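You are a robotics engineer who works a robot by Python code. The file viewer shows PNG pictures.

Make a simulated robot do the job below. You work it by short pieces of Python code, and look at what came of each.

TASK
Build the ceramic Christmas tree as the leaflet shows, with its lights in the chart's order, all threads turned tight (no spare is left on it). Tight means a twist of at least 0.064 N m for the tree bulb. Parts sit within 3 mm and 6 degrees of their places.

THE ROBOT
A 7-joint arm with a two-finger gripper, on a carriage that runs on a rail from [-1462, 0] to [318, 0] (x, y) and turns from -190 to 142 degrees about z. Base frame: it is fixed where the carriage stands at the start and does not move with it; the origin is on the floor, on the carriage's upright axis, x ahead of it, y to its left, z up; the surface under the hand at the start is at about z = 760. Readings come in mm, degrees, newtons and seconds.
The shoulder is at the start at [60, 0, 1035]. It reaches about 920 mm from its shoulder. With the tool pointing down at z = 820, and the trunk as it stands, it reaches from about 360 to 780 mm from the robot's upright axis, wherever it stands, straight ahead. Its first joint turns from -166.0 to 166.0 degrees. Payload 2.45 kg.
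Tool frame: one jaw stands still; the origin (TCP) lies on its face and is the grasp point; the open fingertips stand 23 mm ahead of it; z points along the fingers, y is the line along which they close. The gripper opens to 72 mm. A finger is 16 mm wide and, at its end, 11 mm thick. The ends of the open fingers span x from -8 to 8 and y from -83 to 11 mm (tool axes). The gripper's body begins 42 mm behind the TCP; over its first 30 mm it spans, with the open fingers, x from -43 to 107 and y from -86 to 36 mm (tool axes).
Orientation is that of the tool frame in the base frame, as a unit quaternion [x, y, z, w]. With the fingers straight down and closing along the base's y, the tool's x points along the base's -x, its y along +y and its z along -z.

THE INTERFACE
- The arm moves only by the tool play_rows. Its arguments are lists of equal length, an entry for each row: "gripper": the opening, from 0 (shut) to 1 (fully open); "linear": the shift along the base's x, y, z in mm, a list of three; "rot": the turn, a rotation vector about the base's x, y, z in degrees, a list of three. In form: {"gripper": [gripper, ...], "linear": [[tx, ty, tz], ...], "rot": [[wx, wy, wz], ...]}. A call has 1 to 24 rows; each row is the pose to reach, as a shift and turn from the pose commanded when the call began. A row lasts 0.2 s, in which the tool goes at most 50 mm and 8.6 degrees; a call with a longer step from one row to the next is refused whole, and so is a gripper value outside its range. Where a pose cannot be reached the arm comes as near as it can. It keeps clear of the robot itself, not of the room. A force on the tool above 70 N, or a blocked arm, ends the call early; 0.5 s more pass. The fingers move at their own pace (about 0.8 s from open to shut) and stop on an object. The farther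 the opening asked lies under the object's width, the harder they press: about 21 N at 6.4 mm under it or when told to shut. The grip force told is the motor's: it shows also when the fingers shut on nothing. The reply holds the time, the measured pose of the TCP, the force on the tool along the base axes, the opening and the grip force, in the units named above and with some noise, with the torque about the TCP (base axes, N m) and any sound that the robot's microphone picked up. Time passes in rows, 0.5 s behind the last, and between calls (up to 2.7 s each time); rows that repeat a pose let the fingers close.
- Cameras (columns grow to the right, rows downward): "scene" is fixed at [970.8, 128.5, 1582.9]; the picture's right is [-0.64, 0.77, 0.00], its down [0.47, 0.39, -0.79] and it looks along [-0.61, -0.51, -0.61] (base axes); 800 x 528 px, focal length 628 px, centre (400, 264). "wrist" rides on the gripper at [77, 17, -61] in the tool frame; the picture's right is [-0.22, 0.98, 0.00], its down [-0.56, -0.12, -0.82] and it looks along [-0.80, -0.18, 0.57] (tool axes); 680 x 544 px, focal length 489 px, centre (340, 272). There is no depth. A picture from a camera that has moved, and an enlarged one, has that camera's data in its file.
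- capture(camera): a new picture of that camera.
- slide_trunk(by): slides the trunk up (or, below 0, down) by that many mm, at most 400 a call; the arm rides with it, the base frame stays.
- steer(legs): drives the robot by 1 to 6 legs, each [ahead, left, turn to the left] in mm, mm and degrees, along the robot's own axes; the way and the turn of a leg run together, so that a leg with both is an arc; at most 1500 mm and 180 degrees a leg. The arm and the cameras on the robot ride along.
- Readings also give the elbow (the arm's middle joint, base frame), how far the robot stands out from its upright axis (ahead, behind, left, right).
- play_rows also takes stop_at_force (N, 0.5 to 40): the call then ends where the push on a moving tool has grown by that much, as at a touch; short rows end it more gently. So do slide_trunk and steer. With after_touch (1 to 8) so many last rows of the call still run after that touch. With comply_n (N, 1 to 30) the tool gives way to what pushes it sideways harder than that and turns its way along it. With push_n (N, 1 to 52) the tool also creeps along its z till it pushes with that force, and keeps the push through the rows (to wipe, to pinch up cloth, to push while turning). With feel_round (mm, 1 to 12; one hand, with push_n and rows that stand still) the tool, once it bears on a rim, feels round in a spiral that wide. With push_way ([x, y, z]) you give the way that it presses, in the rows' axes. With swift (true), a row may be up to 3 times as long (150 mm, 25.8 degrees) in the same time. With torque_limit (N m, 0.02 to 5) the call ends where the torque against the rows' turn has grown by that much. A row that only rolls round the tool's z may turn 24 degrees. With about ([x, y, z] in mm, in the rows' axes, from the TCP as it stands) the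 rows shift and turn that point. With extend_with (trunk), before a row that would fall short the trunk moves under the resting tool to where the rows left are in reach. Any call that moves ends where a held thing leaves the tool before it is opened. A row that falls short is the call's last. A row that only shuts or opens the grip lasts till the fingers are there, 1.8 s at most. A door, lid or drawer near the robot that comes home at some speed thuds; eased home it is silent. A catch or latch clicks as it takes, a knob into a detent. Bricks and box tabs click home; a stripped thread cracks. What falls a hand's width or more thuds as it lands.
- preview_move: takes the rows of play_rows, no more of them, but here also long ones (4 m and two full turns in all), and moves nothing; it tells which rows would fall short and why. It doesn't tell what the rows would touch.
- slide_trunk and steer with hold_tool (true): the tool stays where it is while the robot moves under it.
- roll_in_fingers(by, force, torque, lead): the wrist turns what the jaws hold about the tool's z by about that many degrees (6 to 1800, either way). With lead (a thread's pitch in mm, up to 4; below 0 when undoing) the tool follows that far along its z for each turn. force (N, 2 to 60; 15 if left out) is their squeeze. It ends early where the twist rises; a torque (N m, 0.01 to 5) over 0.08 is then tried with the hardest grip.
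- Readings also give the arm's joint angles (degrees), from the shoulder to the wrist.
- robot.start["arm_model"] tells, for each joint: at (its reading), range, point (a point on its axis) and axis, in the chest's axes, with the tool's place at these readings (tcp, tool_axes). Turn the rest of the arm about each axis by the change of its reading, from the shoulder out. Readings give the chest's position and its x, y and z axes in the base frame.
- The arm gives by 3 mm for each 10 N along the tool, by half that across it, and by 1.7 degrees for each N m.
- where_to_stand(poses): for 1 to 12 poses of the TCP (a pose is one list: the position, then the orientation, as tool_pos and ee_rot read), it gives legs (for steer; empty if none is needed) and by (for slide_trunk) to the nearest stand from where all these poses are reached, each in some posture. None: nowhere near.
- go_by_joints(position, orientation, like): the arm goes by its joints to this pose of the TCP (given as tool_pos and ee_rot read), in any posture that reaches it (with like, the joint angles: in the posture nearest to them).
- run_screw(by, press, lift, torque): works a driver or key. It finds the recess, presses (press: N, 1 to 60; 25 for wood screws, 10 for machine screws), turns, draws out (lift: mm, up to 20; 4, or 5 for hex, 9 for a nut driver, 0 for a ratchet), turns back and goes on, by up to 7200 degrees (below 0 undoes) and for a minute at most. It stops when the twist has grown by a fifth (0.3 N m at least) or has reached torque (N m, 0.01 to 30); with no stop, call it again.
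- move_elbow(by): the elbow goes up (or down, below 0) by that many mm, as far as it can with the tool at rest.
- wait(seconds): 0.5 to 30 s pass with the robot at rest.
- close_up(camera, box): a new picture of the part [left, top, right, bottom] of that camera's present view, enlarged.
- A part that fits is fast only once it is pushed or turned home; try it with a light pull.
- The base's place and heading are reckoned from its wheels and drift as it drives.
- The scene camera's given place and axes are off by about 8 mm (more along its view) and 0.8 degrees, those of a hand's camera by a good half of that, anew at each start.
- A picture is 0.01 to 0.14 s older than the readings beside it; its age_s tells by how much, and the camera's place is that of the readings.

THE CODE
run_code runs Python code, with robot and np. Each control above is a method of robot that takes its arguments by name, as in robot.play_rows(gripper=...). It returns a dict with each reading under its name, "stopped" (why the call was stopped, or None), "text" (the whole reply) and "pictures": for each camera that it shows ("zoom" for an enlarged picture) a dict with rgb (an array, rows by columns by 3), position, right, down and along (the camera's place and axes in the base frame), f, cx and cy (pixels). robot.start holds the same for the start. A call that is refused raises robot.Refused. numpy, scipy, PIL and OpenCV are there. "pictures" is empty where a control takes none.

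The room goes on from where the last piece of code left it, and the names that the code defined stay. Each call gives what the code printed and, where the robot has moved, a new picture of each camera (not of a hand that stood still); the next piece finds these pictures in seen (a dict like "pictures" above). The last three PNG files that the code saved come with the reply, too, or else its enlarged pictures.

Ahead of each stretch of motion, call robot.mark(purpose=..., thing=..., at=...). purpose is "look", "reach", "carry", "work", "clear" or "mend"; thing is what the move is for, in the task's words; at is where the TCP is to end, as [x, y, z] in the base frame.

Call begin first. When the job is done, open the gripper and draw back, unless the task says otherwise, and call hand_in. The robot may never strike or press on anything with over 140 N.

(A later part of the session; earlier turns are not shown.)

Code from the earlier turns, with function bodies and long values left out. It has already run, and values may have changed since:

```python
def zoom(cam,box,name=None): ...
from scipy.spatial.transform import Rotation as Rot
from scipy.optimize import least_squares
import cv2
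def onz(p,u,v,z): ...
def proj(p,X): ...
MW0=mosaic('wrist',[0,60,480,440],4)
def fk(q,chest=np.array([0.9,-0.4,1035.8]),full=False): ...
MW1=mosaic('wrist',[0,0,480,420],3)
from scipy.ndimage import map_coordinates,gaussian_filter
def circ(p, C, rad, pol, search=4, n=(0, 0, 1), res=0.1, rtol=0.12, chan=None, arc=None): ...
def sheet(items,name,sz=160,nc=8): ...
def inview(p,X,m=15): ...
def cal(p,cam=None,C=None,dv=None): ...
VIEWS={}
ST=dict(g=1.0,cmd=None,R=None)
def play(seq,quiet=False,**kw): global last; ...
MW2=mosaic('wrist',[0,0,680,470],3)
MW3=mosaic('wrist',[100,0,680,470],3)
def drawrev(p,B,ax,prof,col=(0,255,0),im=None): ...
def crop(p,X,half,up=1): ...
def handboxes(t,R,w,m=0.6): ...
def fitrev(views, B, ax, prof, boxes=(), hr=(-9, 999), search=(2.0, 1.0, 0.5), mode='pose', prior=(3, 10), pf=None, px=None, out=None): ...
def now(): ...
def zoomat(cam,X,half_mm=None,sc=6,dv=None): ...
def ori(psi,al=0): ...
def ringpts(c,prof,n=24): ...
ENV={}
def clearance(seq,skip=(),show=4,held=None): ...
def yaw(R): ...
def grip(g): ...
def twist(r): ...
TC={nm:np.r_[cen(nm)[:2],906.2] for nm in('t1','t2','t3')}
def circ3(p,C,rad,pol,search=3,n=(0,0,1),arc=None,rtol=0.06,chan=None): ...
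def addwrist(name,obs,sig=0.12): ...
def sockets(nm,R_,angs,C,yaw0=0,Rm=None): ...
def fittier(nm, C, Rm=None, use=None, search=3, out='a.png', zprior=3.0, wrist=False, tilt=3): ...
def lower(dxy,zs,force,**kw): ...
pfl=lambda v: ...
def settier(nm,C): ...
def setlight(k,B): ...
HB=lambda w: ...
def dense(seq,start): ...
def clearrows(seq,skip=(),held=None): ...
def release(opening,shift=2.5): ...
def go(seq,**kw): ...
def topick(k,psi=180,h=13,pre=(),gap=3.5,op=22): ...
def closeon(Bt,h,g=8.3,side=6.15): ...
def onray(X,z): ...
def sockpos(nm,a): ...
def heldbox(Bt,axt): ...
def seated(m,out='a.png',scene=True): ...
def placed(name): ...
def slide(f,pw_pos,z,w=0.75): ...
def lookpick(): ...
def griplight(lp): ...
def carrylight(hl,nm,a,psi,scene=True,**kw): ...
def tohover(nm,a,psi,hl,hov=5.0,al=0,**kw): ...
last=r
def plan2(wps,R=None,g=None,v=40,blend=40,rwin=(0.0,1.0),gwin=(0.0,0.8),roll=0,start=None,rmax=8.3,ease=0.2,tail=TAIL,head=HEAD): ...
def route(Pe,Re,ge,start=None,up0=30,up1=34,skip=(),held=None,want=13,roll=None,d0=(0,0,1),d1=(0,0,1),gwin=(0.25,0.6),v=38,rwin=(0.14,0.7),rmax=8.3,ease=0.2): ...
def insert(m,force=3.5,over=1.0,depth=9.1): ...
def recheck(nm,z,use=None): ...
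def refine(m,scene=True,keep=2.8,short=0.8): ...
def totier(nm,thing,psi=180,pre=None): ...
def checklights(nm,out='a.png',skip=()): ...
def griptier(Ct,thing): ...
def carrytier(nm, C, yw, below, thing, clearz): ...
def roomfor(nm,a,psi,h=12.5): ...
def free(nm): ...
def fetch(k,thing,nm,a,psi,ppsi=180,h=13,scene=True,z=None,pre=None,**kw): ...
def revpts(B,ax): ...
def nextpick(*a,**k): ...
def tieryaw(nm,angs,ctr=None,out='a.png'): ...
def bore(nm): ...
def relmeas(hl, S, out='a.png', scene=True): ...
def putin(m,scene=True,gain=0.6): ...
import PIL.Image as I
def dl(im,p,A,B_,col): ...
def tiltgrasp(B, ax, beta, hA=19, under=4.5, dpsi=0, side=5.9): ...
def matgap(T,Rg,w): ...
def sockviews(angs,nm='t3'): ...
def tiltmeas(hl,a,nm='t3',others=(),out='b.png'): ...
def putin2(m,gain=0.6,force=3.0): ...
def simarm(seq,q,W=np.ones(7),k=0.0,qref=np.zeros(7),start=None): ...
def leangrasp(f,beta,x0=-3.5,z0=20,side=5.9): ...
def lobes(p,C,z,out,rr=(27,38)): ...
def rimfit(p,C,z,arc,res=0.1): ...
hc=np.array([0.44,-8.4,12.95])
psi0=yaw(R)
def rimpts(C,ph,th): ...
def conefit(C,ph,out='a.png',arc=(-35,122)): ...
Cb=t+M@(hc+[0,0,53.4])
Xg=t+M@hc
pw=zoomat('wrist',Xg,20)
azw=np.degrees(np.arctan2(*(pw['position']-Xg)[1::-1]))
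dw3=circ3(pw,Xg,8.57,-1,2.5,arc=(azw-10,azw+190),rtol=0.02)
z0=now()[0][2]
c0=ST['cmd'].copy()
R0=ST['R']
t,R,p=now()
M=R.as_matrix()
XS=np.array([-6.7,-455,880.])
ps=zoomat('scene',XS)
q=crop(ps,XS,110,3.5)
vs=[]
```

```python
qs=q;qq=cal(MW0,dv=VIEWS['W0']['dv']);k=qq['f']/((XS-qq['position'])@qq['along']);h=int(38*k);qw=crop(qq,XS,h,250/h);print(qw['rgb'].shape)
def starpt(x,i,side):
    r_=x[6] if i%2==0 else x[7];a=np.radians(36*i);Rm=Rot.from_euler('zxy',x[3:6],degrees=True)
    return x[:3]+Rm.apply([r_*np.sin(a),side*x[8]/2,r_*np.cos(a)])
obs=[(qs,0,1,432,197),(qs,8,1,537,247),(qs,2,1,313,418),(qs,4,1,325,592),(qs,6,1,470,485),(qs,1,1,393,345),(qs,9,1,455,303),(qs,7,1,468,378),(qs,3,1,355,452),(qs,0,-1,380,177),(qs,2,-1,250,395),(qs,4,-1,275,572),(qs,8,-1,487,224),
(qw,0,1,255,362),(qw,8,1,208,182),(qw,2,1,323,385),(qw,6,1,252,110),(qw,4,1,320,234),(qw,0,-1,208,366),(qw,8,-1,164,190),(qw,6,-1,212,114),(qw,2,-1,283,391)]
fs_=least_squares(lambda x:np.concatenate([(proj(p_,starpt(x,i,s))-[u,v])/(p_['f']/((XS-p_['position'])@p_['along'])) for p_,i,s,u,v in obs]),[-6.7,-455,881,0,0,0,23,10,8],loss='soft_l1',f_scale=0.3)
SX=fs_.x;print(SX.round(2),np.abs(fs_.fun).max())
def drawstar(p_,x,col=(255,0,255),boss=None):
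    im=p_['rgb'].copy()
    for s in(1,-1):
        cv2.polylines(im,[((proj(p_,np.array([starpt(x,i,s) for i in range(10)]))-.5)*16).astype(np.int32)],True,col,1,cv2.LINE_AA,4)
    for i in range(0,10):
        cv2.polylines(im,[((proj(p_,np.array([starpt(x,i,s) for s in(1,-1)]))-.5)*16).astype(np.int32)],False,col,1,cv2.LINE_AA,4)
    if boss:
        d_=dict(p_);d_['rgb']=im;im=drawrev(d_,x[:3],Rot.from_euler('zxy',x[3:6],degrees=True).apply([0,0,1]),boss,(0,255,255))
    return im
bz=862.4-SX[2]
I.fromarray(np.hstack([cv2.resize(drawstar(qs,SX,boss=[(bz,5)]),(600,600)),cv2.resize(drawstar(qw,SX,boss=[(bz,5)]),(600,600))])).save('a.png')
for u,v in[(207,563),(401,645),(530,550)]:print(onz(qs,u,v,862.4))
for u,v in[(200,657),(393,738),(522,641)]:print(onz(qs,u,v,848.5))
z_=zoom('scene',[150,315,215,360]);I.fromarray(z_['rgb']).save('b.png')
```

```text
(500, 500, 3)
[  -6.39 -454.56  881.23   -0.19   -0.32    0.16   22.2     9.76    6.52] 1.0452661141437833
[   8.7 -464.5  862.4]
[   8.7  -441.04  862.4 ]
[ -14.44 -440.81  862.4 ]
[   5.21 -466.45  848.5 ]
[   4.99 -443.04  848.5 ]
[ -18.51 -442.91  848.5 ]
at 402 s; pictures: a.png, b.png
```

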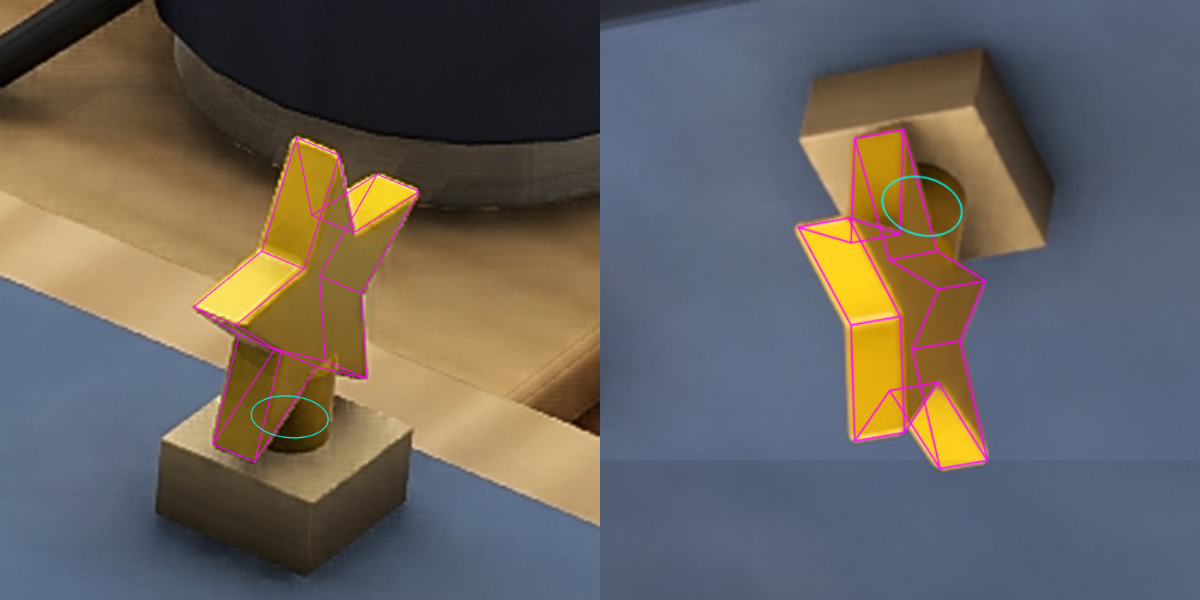

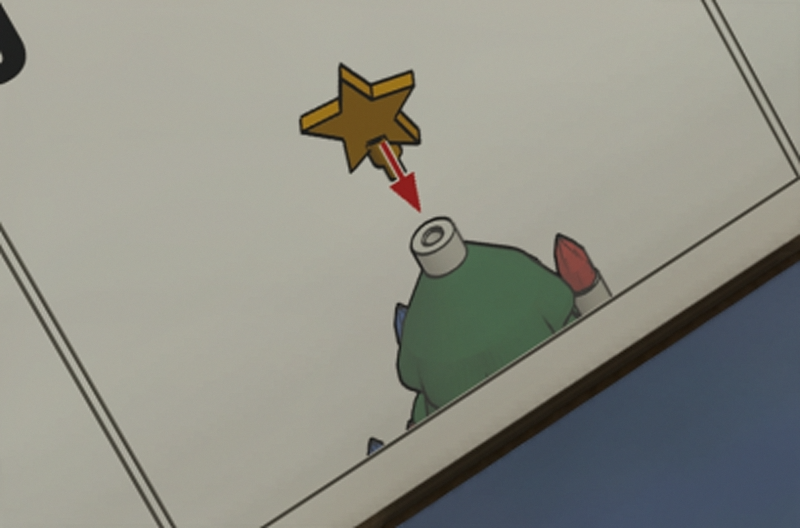

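```python
XK=np.array([393.2,-378.0,1067.9])
ENV['cone']=np.vstack([ringpts([XK[0],XK[1],1014.1],[q_],24) for q_ in[(53.8,8.6),(53.8,4),(47,8.6),(41,9),(34,14),(27,20),(20,25),(12,30),(4,34.6)]])
ENV['star']=np.array([starpt(SX,i,s)*u+starpt(SX,i+1,s)*(1-u) for i in range(10) for s in(-1.12,0,1.12) for u in np.linspace(0,1,5)])
pre=release(27,3.5);Rg=ori(180);Tg=SX[:3]-Rg.apply([0,-3.6-4.8,18.5]);print(Tg)
sq=pre+route(Tg,Rg,18/72,start=pre[-1],up0=24,up1=42,want=16)
clearance(dense(sq,(ST['cmd'],ST['R'],ST['g']))[6:],show=8)
Q=simarm(sq,last['joint angles'])
for q_ in Q[::12].tolist()+[Q[-1].tolist()]:
    X_,O,pts=fk(q_,np.array(last['chest position']),True);print(np.round(q_),X_.round(0),'elbow',pts[3].round(0))
robot.mark(purpose='reach',thing='star',at=Tg.tolist());r=go(sq)
t,R,p=now();M=R.as_matrix()
pw=zoomat('wrist',SX[:3]-[0,0,3],32);I.fromarray(drawstar(pw,SX,boss=[(860-SX[2],5)])).save('a.png')
ps=zoomat('scene',np.array([393,-377,1030.]),60);I.fromarray(ps['rgb']).save('b.png')
print('tool',M.T@(SX[:3]-t))
```

```text
[  -6.39 -446.16  899.73]
route rows 23 extra 12 36 margin 0.8 (16.8, 'fixed', 'cone') end (4.6, 'fixed', 'star')
clear [('star', (4.6, 'fixed', 54)), ('cone', (16.8, 'fixed', 2)), ('mat', (28.2, 'fixed', 59)), ('t3', (47.4, 'fixed', 5)), ('blk', (47.6, 'moving', 59)), ('racks', (55.1, 'fixed', 59)), ('t3_225', (59.8, 'moving', 5))]
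[ 50.   5. -30. 111. -18.  76. -70.] [ 398. -370. 1081.] elbow [ 349.  -65. 1369.]
[ 55.   5. -34. 109. -19.  79. -84.] [ 337. -379. 1095.] elbow [ 339.  -66. 1370.]
[  68.   11.  -39.  109.  -13.   73. -109.] [ 240. -398. 1062.] elbow [ 338. -110. 1360.]
[  84.   20.  -38.  104.   -5.   71. -134.] [ 142. -417. 1029.] elbow [ 315. -172. 1338.]
[  99.   30.  -34.   94.   -1.   72. -154.] [  45. -436.  995.] elbow [ 262. -227. 1302.]
[ 107.   40.  -30.   91.    5.   64. -162.] [  -6. -446.  919.] elbow [ 217. -268. 1258.]
[ 107.   41.  -29.   92.    7.   62. -162.] [  -6. -446.  900.] elbow [ 214. -274. 1250.]
preview 25 every row is in reach
time_s: 405.2 | tool_pos: [139.6, -414.3, 1028.6] | wrist_force: [0.0, -0.4, -0.3] | moment: [0.0, 0.01, 0.0] | width: 21.1 | grasp_force: 0.0 | joint angles: [83.8, 20.2, -38.0, 104.1, -5.9, 71.3, -134.3] | joints allow a turn about the tool's z of: [360.0, -50.0]
time_s: 407.9 | tool_pos: [-5.8, -447.3, 899.9] | wrist_force: [-0.1, -0.3, -0.3] | moment: [-0.01, 0.01, -0.07] | width: 17.9 | grasp_force: 0.0 | joint angles: [112.1, 40.0, -21.8, 91.9, 1.4, 60.3, -156.4] | joints allow a turn about the tool's z of: [360.0, -30.0]
pos err [ 0.43 -0.85 -0.2 ] rot err [0.19 0.02 0.05]
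tool [ 0.44 -7.61 18.28]
at 408 s; pictures: scene, wrist, a.png, b.png
```

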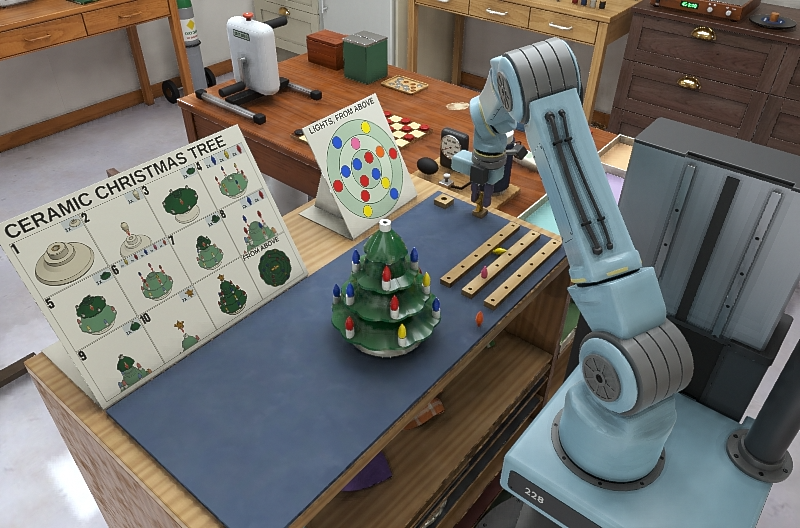

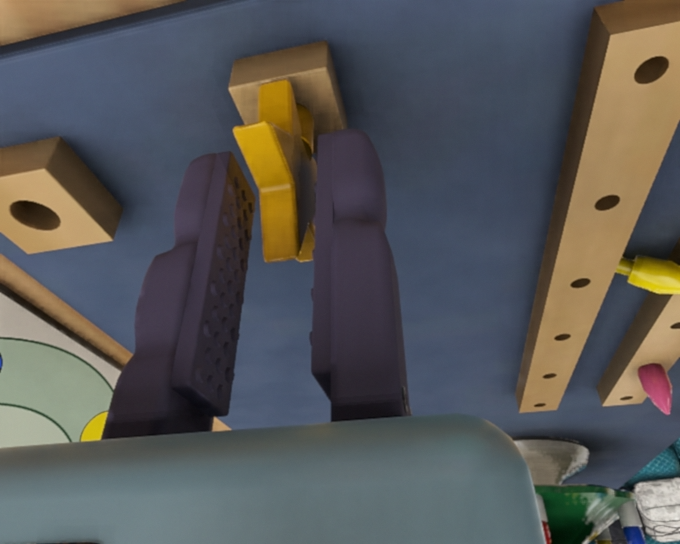

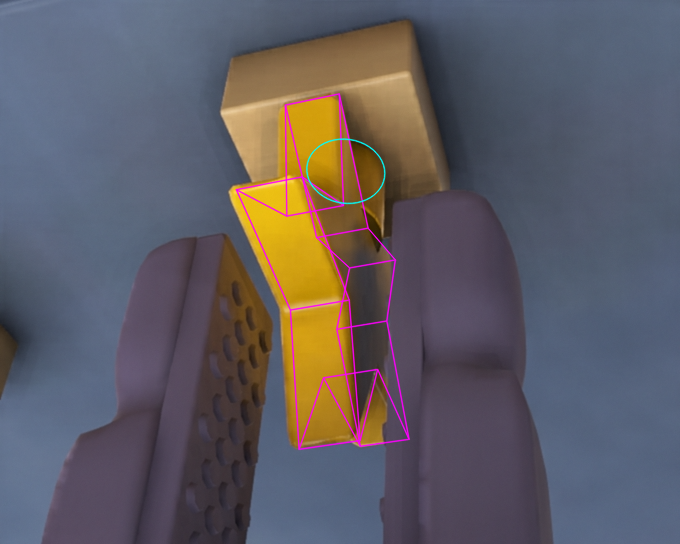

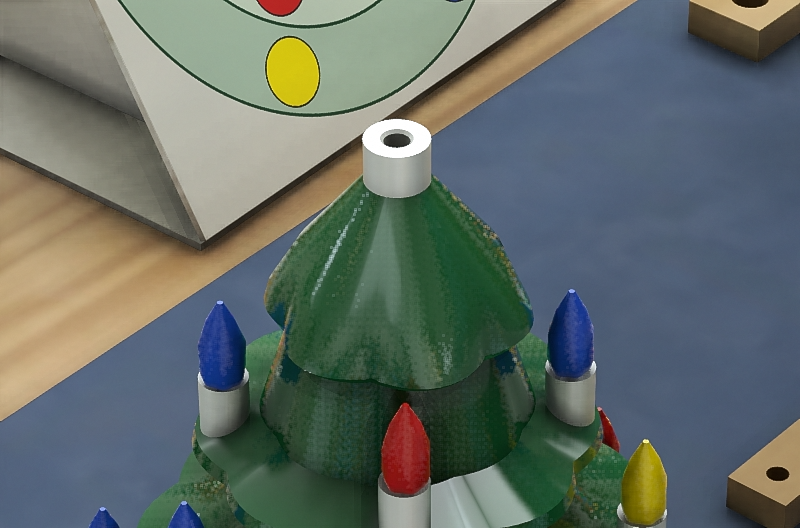

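```python
dk=circ(zoomat('scene',XK),XK,8.57,-1,3,rtol=0.04);print('cone socket',dk['X'],dk['r'],dk['rms']);XK=dk['X']
Cf,phf=conefit(np.r_[XK[:2],1014.6],-2,out='t.png');y3=tieryaw('t3',[45,135,315],ctr=TC['t3'],out=None)
R0=ST['R'];c0=ST['cmd'].copy();d=R0.apply([0.3,-4.1,0])
robot.mark(purpose='reach',thing='star',at=(c0+d).tolist())
r=play([(c0+0.7*d,R0,14/72),(c0+d,R0,10.5/72),(c0+d,R0,2.8/72),(c0+d,R0,2.8/72)])
t,R,p=now();M=R.as_matrix();print('tool',M.T@(SX[:3]-t),yaw(R))
SX2=SX.copy();SX2[8]=7.0;SX2[1]=(t+M@[0,-3.55,18])[1]
pw=zoomat('wrist',SX[:3]-[0,0,3],32);I.fromarray(drawstar(pw,SX2,boss=[(860-SX[2],5)])).save('a.png')
ps=zoomat('scene',XS);q=crop(ps,XS,110,3.5);I.fromarray(drawstar(q,SX2,boss=[(860-SX[2],5)])).save('b.png')
```

```text
cone socket [ 393.11 -377.57 1067.9 ] 8.549512369766862 0.057742688275344574
rim centre [ 392.12 -378.37 1014.6 ] shift [-0.98 -0.8 ] phase -2.58 -1.096757172795535
t3 centre [ 392.58 -378.39] yaw -2.44 +- 0.16 res [ 0.   -0.    0.21]
time_s: 409.3 | tool_pos: [-7.4, -451.5, 897.6] | wrist_force: [-0.6, 0.0, -0.5] | mean force: [-0.17, -0.19, 0.84] | moment: [0.0, 0.03, 0.05] | width: 8.0 | grasp_force: 16.7 | joint angles: [112.1, 40.6, -21.7, 90.9, 1.2, 60.9, -156.3] | joints allow a turn about the tool's z of: [360.0, -30.0]
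tool [-0.69 -3.46 16.66] -179.9150600556971
at 409 s; pictures: scene, wrist, t.png, a.png, b.png
```

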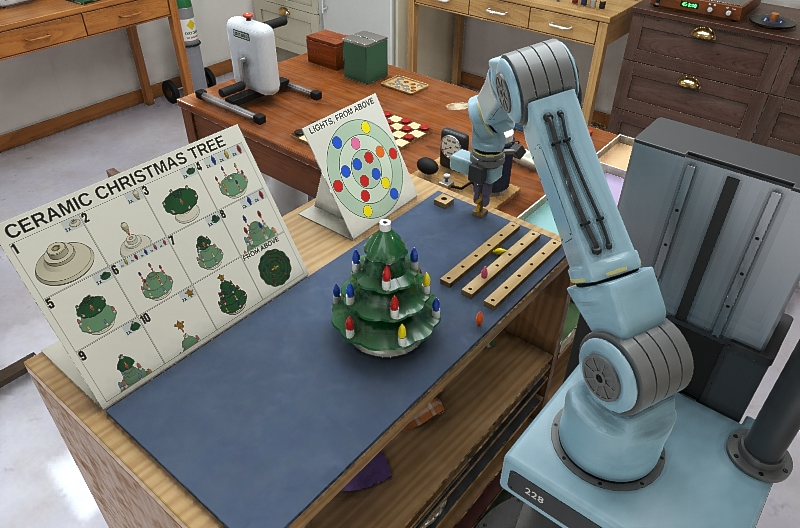

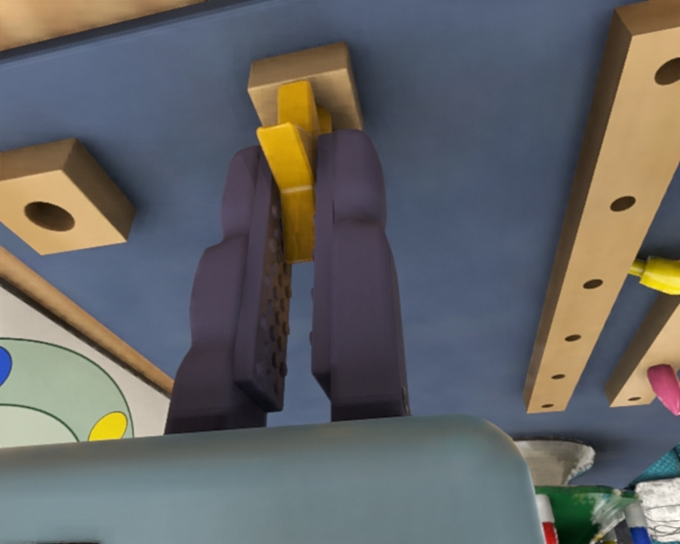

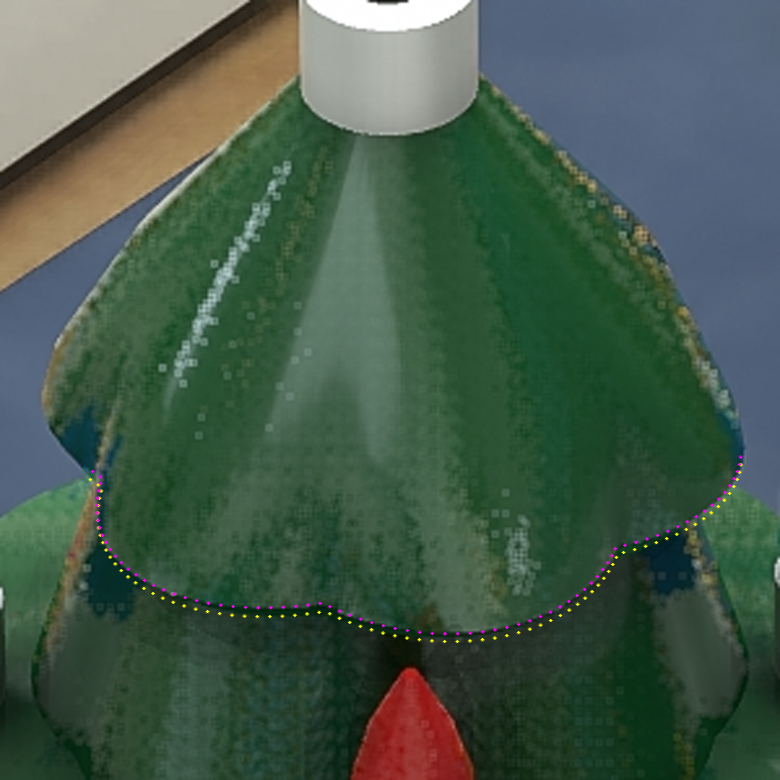

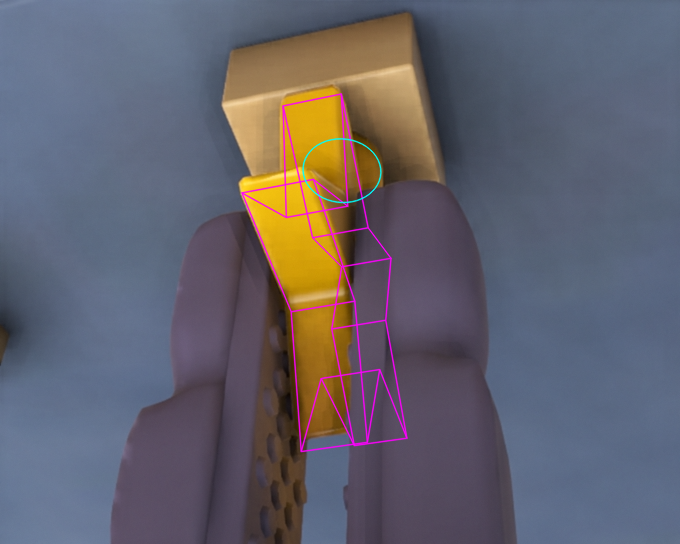

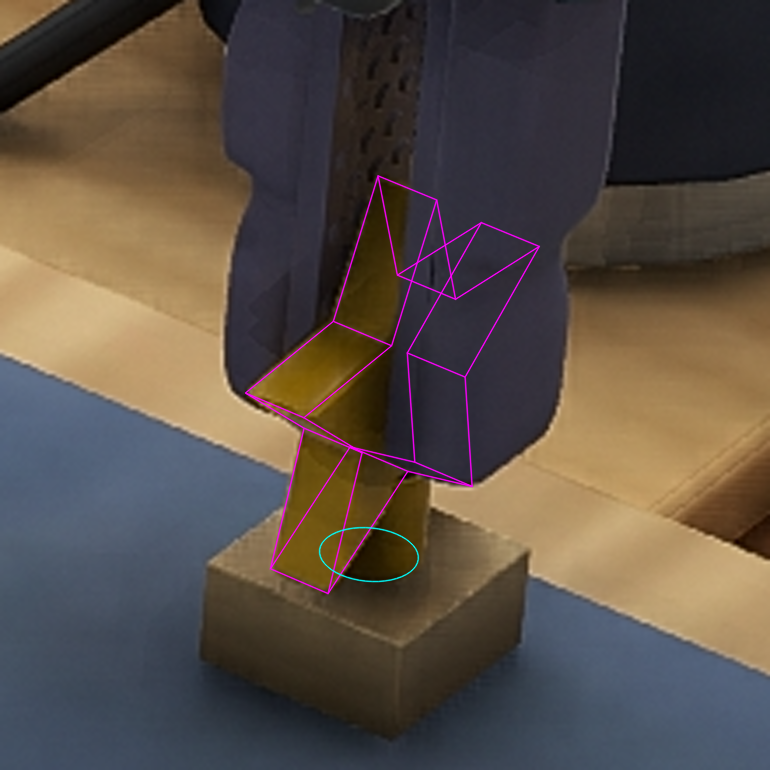

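```python
hs=np.array([0.0,-4.0,17.8]);ENV.pop('star',None)
Rg=ori(178.1);Tg=XK+[0,0,6.5]-Rg.apply(hs+[0,0,30.5]);held=(hs+[-14,-4.5,0],hs+[14,4.5,31])
seq=route(Tg,Rg,ST['g'],up0=42,up1=26,held=held,want=20)
clearance(dense(seq,(ST['cmd'],ST['R'],ST['g']))[9:],show=6,held=held)
for q_ in seq[:6]:print(q_[0].round(1))
robot.mark(purpose='carry',thing='star',at=(Tg-[0,0,15.5]).tolist());r=go(seq)
t,R,p=now();M=R.as_matrix()
def starx(t,M,hs):return np.r_[t+M@hs,(Rot.from_matrix(M)*ori(180).inv()).as_euler('zxy',degrees=True),22.2,9.76,7.2]
SXh=starx(t,M,hs);prof=[(-30.5,2.97),(-21.3,2.97),(-21.3,5)]
pw=zoomat('wrist',XK+[0,0,18],28);q_=dict(pw);q_['rgb']=drawstar(pw,SXh,boss=prof);I.fromarray(drawrev(q_,XK,[0,0,1],[(0,8.57),(0,4.2)],(0,255,0))).save('a.png')
ps=zoomat('scene',XK+[0,0,15]);q=crop(ps,XK+[0,0,20],130,3);I.fromarray(q['rgb']).save('c.png');q['rgb']=drawstar(q,SXh,boss=prof);I.fromarray(drawrev(q,XK,[0,0,1],[(0,8.57),(0,4.2)],(0,255,0))).save('b.png')
```

```text
route rows 23 extra 24 0 margin 0.2 (20.2, 'held', 'cone') end (6.0, 'held', 'cone')
clear [('cone', (6.0, 'held', 53)), ('t3', (44.4, 'held', 53)), ('t3_225', (55.2, 'held', 39)), ('mat', (77.5, 'held', 0))]
[  -6.5 -450.6  903.7]
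[  -6.5 -450.6  913.7]
[  -5.5 -450.4  931.6]
[   3.2 -448.7  956.9]
[  27.7 -444.   980.7]
[  58.7 -438.   995.5]
preview 23 every row is in reach
time_s: 414.2 | tool_pos: [393.3, -373.6, 1123.6] | wrist_force: [0.7, -0.8, 0.3] | moment: [-0.02, 0.01, 0.01] | width: 8.0 | grasp_force: 16.3 | joint angles: [66.6, 3.5, -13.2, 104.8, -23.9, 85.5, -103.2] | joints allow a turn about the tool's z of: [270.0, -70.0]
pos err [ 0.02 -0.16 -0.07] rot err [ 0.21 -0.08  0.43]
at 414 s; pictures: scene, wrist, a.png, c.png, b.png
```

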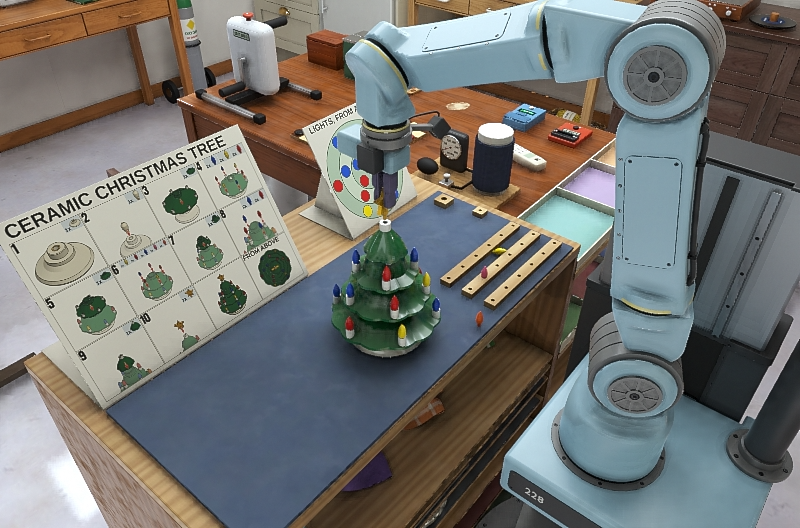

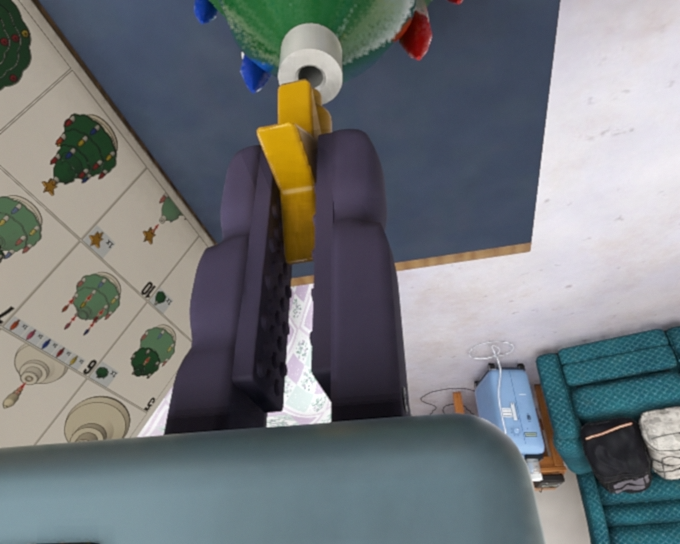

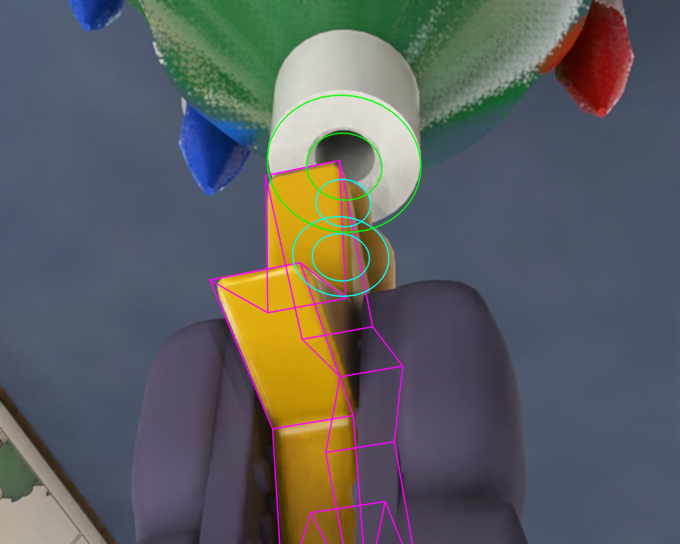

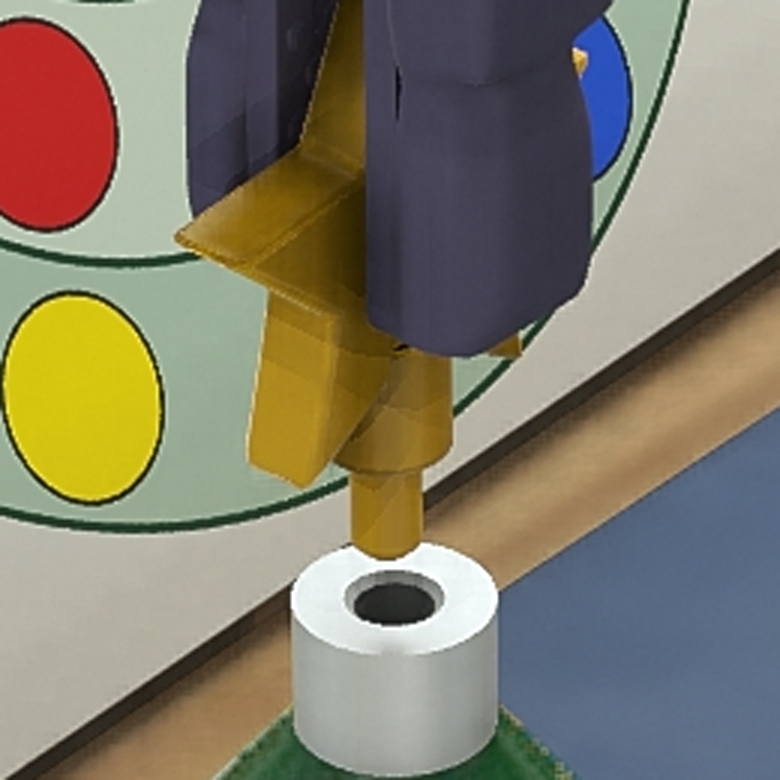

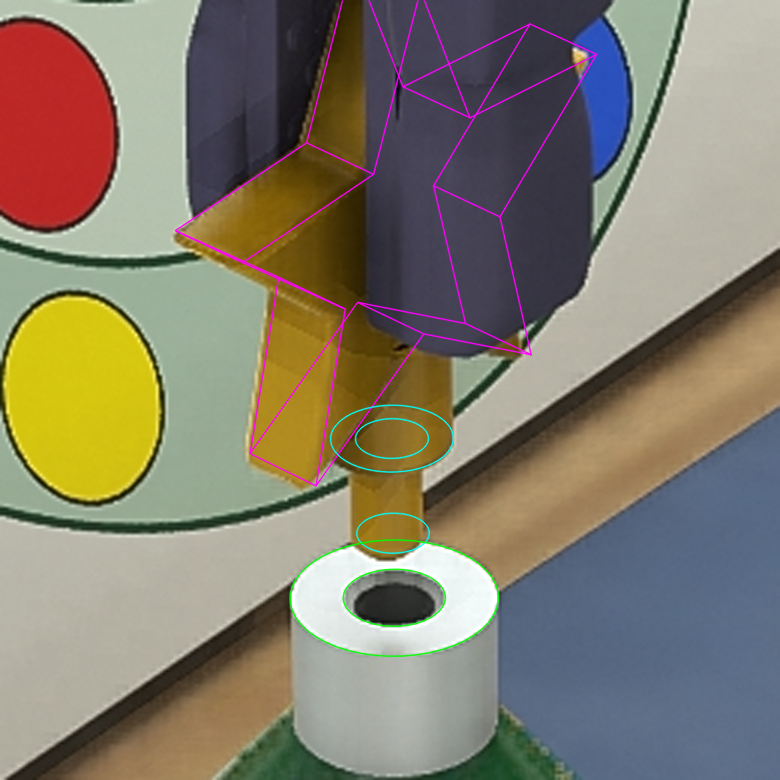

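```python
SPROF=[(0,2.3),(0.8,2.93),(9.3,2.93),(9.3,5.5),(16,5.5)]
def starmeas(Bt,prof=SPROF,fitp=False):
    t,R,p=now();M=R.as_matrix();S=XK
    pw=zoomat('wrist',S+[0,0,6],20);ps=zoomat('scene',S+[0,0,15]);azw=np.degrees(np.arctan2(*(pw['position']-S)[1::-1]))
    dw=circ3(pw,S,8.55,-1,2.5,arc=(azw-120,azw+75),rtol=0.02)
    u=dw['X']-pw['position'];u/=np.linalg.norm(u);e=S-dw['X'];e=e-0.3*u*(e@u)
    pw['position']=pw['position']+e;t=t+e
    legs=[(t,M,np.array([sg*x0-1.8,-8.7,z0]),np.array([sg*x0+1.8,0.7,z1])) for sg in(1,-1) for x0,z0,z1 in[(1.5,10,29.5),(4.5,10,32),(7.5,10,34),(10,21,35.5),(12,28,37)]]
    bx=handboxes(t,M,last['width']+0.4)+legs
    kw=dict(pf=lambda x:[(0,2.3),(0.8,x[0]),(x[1],x[0]),(x[1],x[2]),(16,x[2])],px=np.array([2.93,9.3,5.5])) if fitp else {}
    f=fitrev([pw,ps],t+M@Bt,-M[:,2],prof,boxes=bx,hr=(-1,15),mode='pos',search=(1.3,0.7,0.4),prior=(2,1),out='b.png',**kw)
    f['Bt']=M.T@(f['B']-t);f['d']=S-f['B'];f['S']=S;f['okw']=True;sheet([('w',dw['vis'])],'a.png',300)
    print('w',round(dw['r'],2),round(dw['rms'],2),'shift',e,'tool',f['Bt'],'med',round(f['med'],3),f['n'],'d',f['d'],np.round(f['prof'],2).tolist());return f
ms=starmeas(hs+[0,0,31.2],fitp=True)
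```

```text
w 8.51 0.06 shift [ 0.59 -0.15  0.09] tool [-0.17 -3.85 49.15] med 0.034 [33, 78] d [-0.87 -0.02 -5.66] [[0.0, 2.3], [0.8, 2.88], [10.3, 2.88], [10.3, 5.44], [16.0, 5.44]]
at 414 s; pictures: b.png, a.png
```

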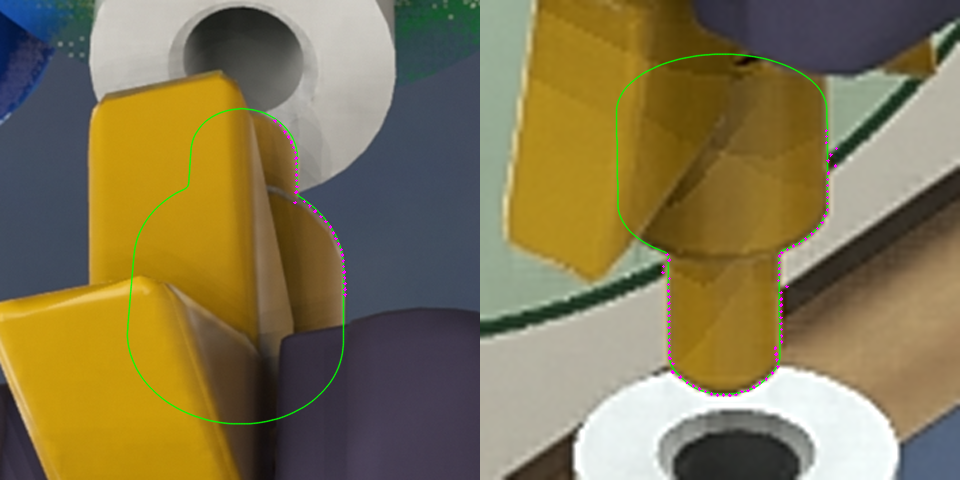

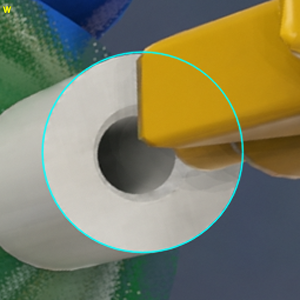

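```python
mm=dict(ms);mm['d']=np.array([-0.55,0.0,ms['d'][2]]);z0=now()[0][2]
robot.mark(purpose='work',thing='star',at=(ST['cmd']+mm['d']+[0,0,-10.3]).tolist())
r=insert(mm,force=3.5,over=0.6,depth=10.3);t,R,p=now();M=R.as_matrix();print('sank',z0-t[2],'of',10.3-ms['d'][2],t,yaw(R))
ps=zoomat('scene',XK+[0,0,15]);q=crop(ps,XK+[0,0,10],130,3);I.fromarray(drawrev(q,XK,[0,0,1],[(0,8.57),(0,5.44)],(0,255,0))).save('b.png')
```

```text
time_s: 416.0 | tool_pos: [392.6, -373.9, 1115.2] | wrist_force: [-0.7, -0.7, -0.6] | moment: [-0.03, -0.02, 0.02] | width: 8.0 | grasp_force: 17.5 | joint angles: [66.7, 3.6, -13.4, 106.0, -23.2, 83.8, -102.8] | joints allow a turn about the tool's z of: [270.0, -70.0] | stopped in row 7: the force on the tool changed by as much as was asked; the commanded pose now lies on the row's line, as far along as the tool got
!! stopped stopped in row 7: the force on the tool changed by as much as was asked; the commanded pose now lies on the row's line, as far along as the tool got
went down 7.7
sank 7.6972019119673405 of 15.956378735154704 [ 391.94 -373.37 1114.93] 178.45559776647085
at 416 s; pictures: scene, wrist, b.png
```

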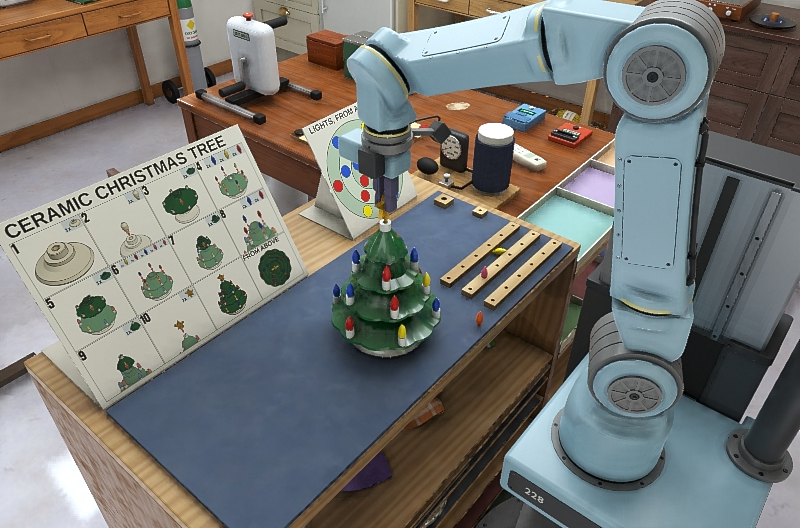

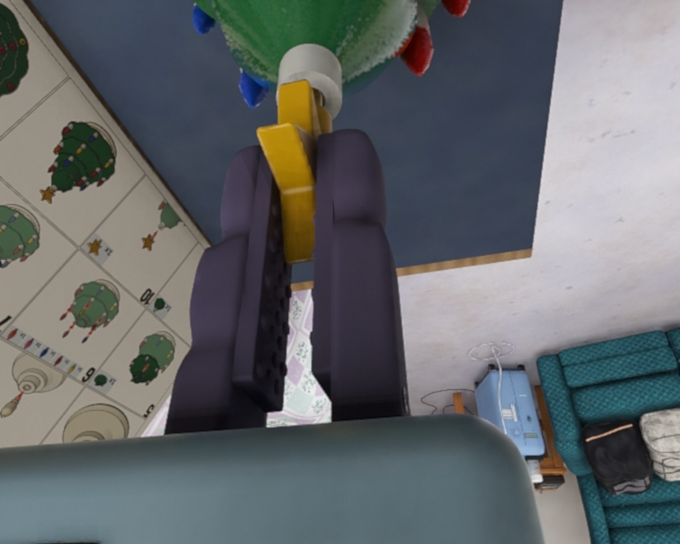

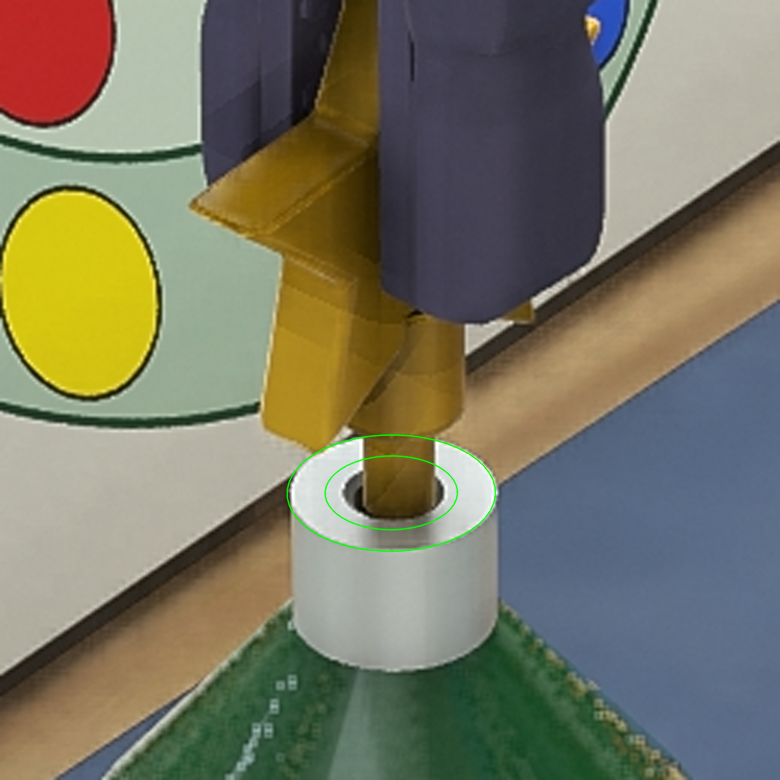

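```python
z0=now()[0][2]
robot.mark(purpose='work',thing='star',at=(ST['cmd']+[0.4,-0.25,-8.3]).tolist())
r=lower(np.array([0.4,-0.25]),[0.3,1.2,2.6,4.2,5.8,7.0,8.0,8.9],4.0)
t,R,p=now();M=R.as_matrix();print('sank',z0-t[2],t,yaw(R))
ps=zoomat('scene',XK+[0,0,15]);q=crop(ps,XK+[0,0,10],130,3);I.fromarray(drawrev(q,XK,[0,0,1],[(0,8.57),(0,5.44)],(0,255,0))).save('b.png')
```

```text
time_s: 417.9 | tool_pos: [392.9, -374.2, 1108.0] | wrist_force: [0.1, -1.0, 2.1] | moment: [-0.04, 0.05, 0.01] | width: 8.0 | grasp_force: 16.6 | joint angles: [66.5, 3.9, -13.4, 107.2, -22.4, 81.9, -102.1] | joints allow a turn about the tool's z of: [270.0, -70.0]
went down 8.9
sank 8.03368478051084 [ 392.89 -373.62 1106.9 ] 178.50012188078443
at 418 s; pictures: scene, wrist, b.png
```

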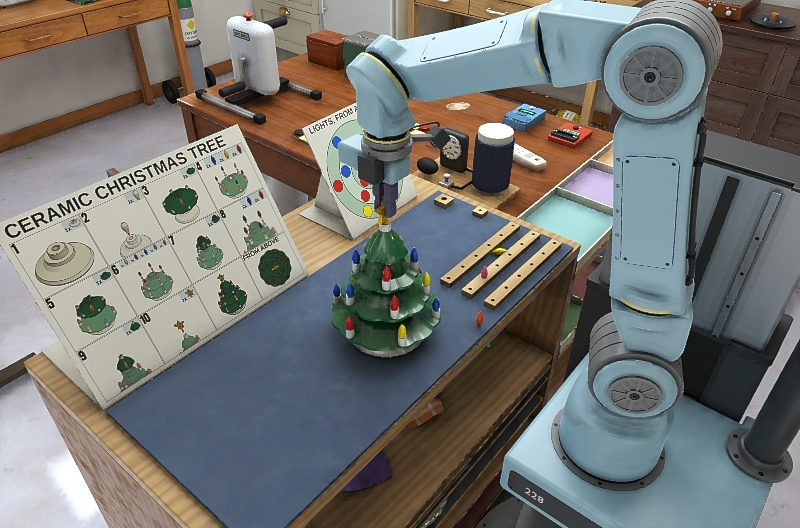

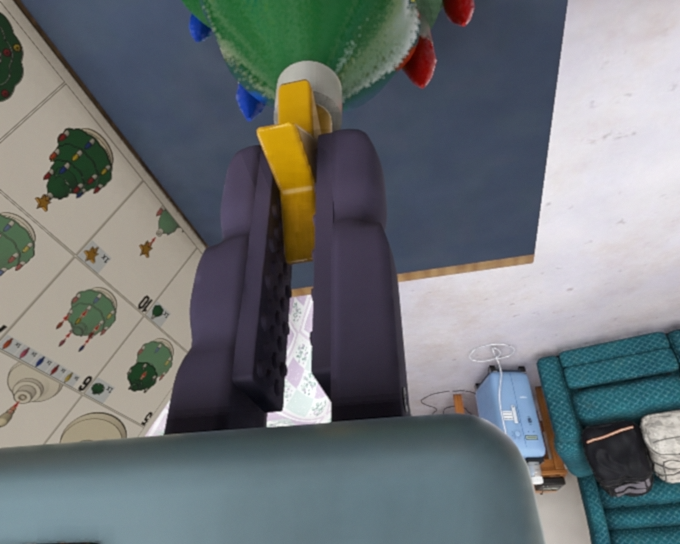

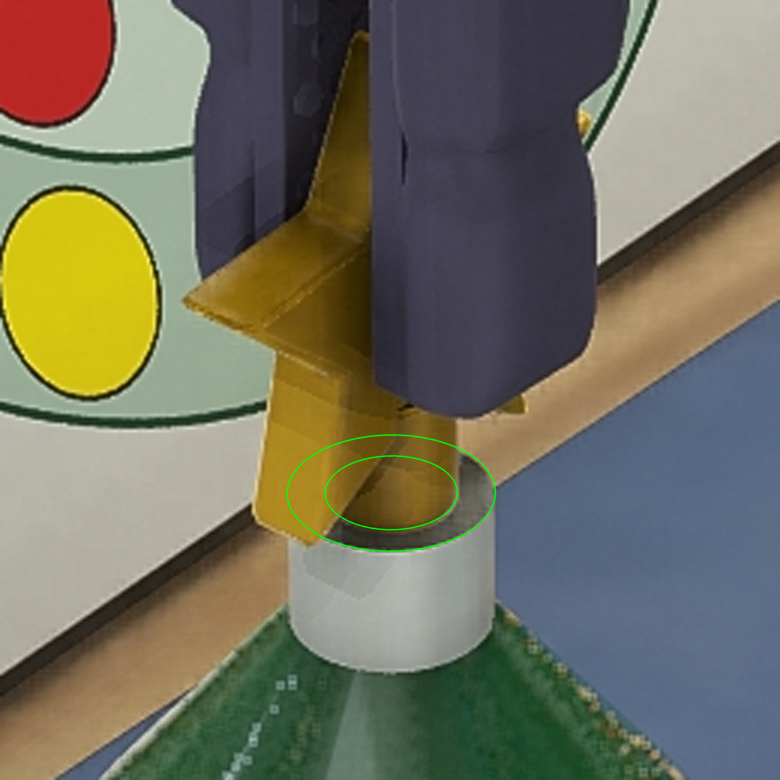

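```python
SXF=np.r_[XK+[0,0,21.2],-1.5,0,0,22.2,9.76,7.2]
ENV['star']=np.array([starpt(SXF,i,s)*u+starpt(SXF,i+1,s)*(1-u) for i in range(10) for s in(-1.12,0,1.12) for u in np.linspace(0,1,5)])
pre=release(18,3.8);P0=pre[-1][0];Pe=np.array([270,-310,1185.])
sq=pre+plan2([P0+[0,0,72],Pe],g=1.0,start=pre[-1],blend=28,gwin=(0.1,0.8),v=30)
clearance(dense(sq,(ST['cmd'],ST['R'],ST['g']))[6:],show=4)
for q_ in sq:print(q_[0].round(1),round(q_[2]*72),clearrows([q_]))
robot.mark(purpose='clear',thing='star',at=Pe.tolist());r=go(sq)
ps=zoomat('scene',np.array([393,-377,985.]),150);I.fromarray(ps['rgb']).save('a.png')
ps=zoomat('scene',XK+[0,0,15]);q=crop(ps,XK+[0,0,18],130,3);I.fromarray(drawstar(q,SXF,boss=[(-21.2,5.44)])).save('b.png')
```

```text
clear [('star', (13.2, 'fixed', 0)), ('cone', (56.0, 'fixed', 0))]
[ 393.1 -373.6 1106. ] 18 [(-0.1, 'fixed', 'star')]
[ 393.2 -370.1 1106. ] 18 [(3.4, 'fixed', 'star')]
[ 393.2 -370.1 1110. ] 18 [(3.4, 'fixed', 'star')]
[ 393.2 -370.1 1120. ] 21 [(3.4, 'fixed', 'star')]
[ 393.2 -370.1 1138. ] 26 [(5.1, 'fixed', 'star')]
[ 390.8 -368.9 1164.7] 31 [(30.7, 'fixed', 'star')]
[ 370.3 -358.9 1179.2] 37 [(49.5, 'fixed', 'star')]
[ 344.7 -346.4 1180.8] 43 [(63.0, 'moving', 'star')]
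[ 319.  -333.9 1182.2] 49 [(78.6, 'moving', 'star')]
[ 300.2 -324.7 1183.3] 55 [(91.9, 'moving', 'star')]
[ 287.6 -318.6 1184. ] 61 [(99, '', '')]
[ 279.5 -314.6 1184.5] 66 [(99, '', '')]
[ 274.6 -312.2 1184.7] 71 [(99, '', '')]
[ 271.9 -310.9 1184.9] 72 [(99, '', '')]
[ 270.5 -310.3 1185. ] 72 [(99, '', '')]
[ 270. -310. 1185.] 72 [(99, '', '')]
preview 16 every row is in reach
time_s: 421.6 | tool_pos: [268.8, -309.5, 1186.8] | wrist_force: [-0.5, -0.3, 0.1] | moment: [-0.02, 0.0, -0.01] | width: 70.6 | grasp_force: 0.0 | joint angles: [72.2, -7.8, -23.2, 104.9, -33.6, 99.0, -123.2] | joints allow a turn about the tool's z of: [300.0, -50.0]
pos err [-0.52  0.5   1.01] rot err [0.08 0.13 0.14]
at 422 s; pictures: scene, wrist, a.png, b.png
```

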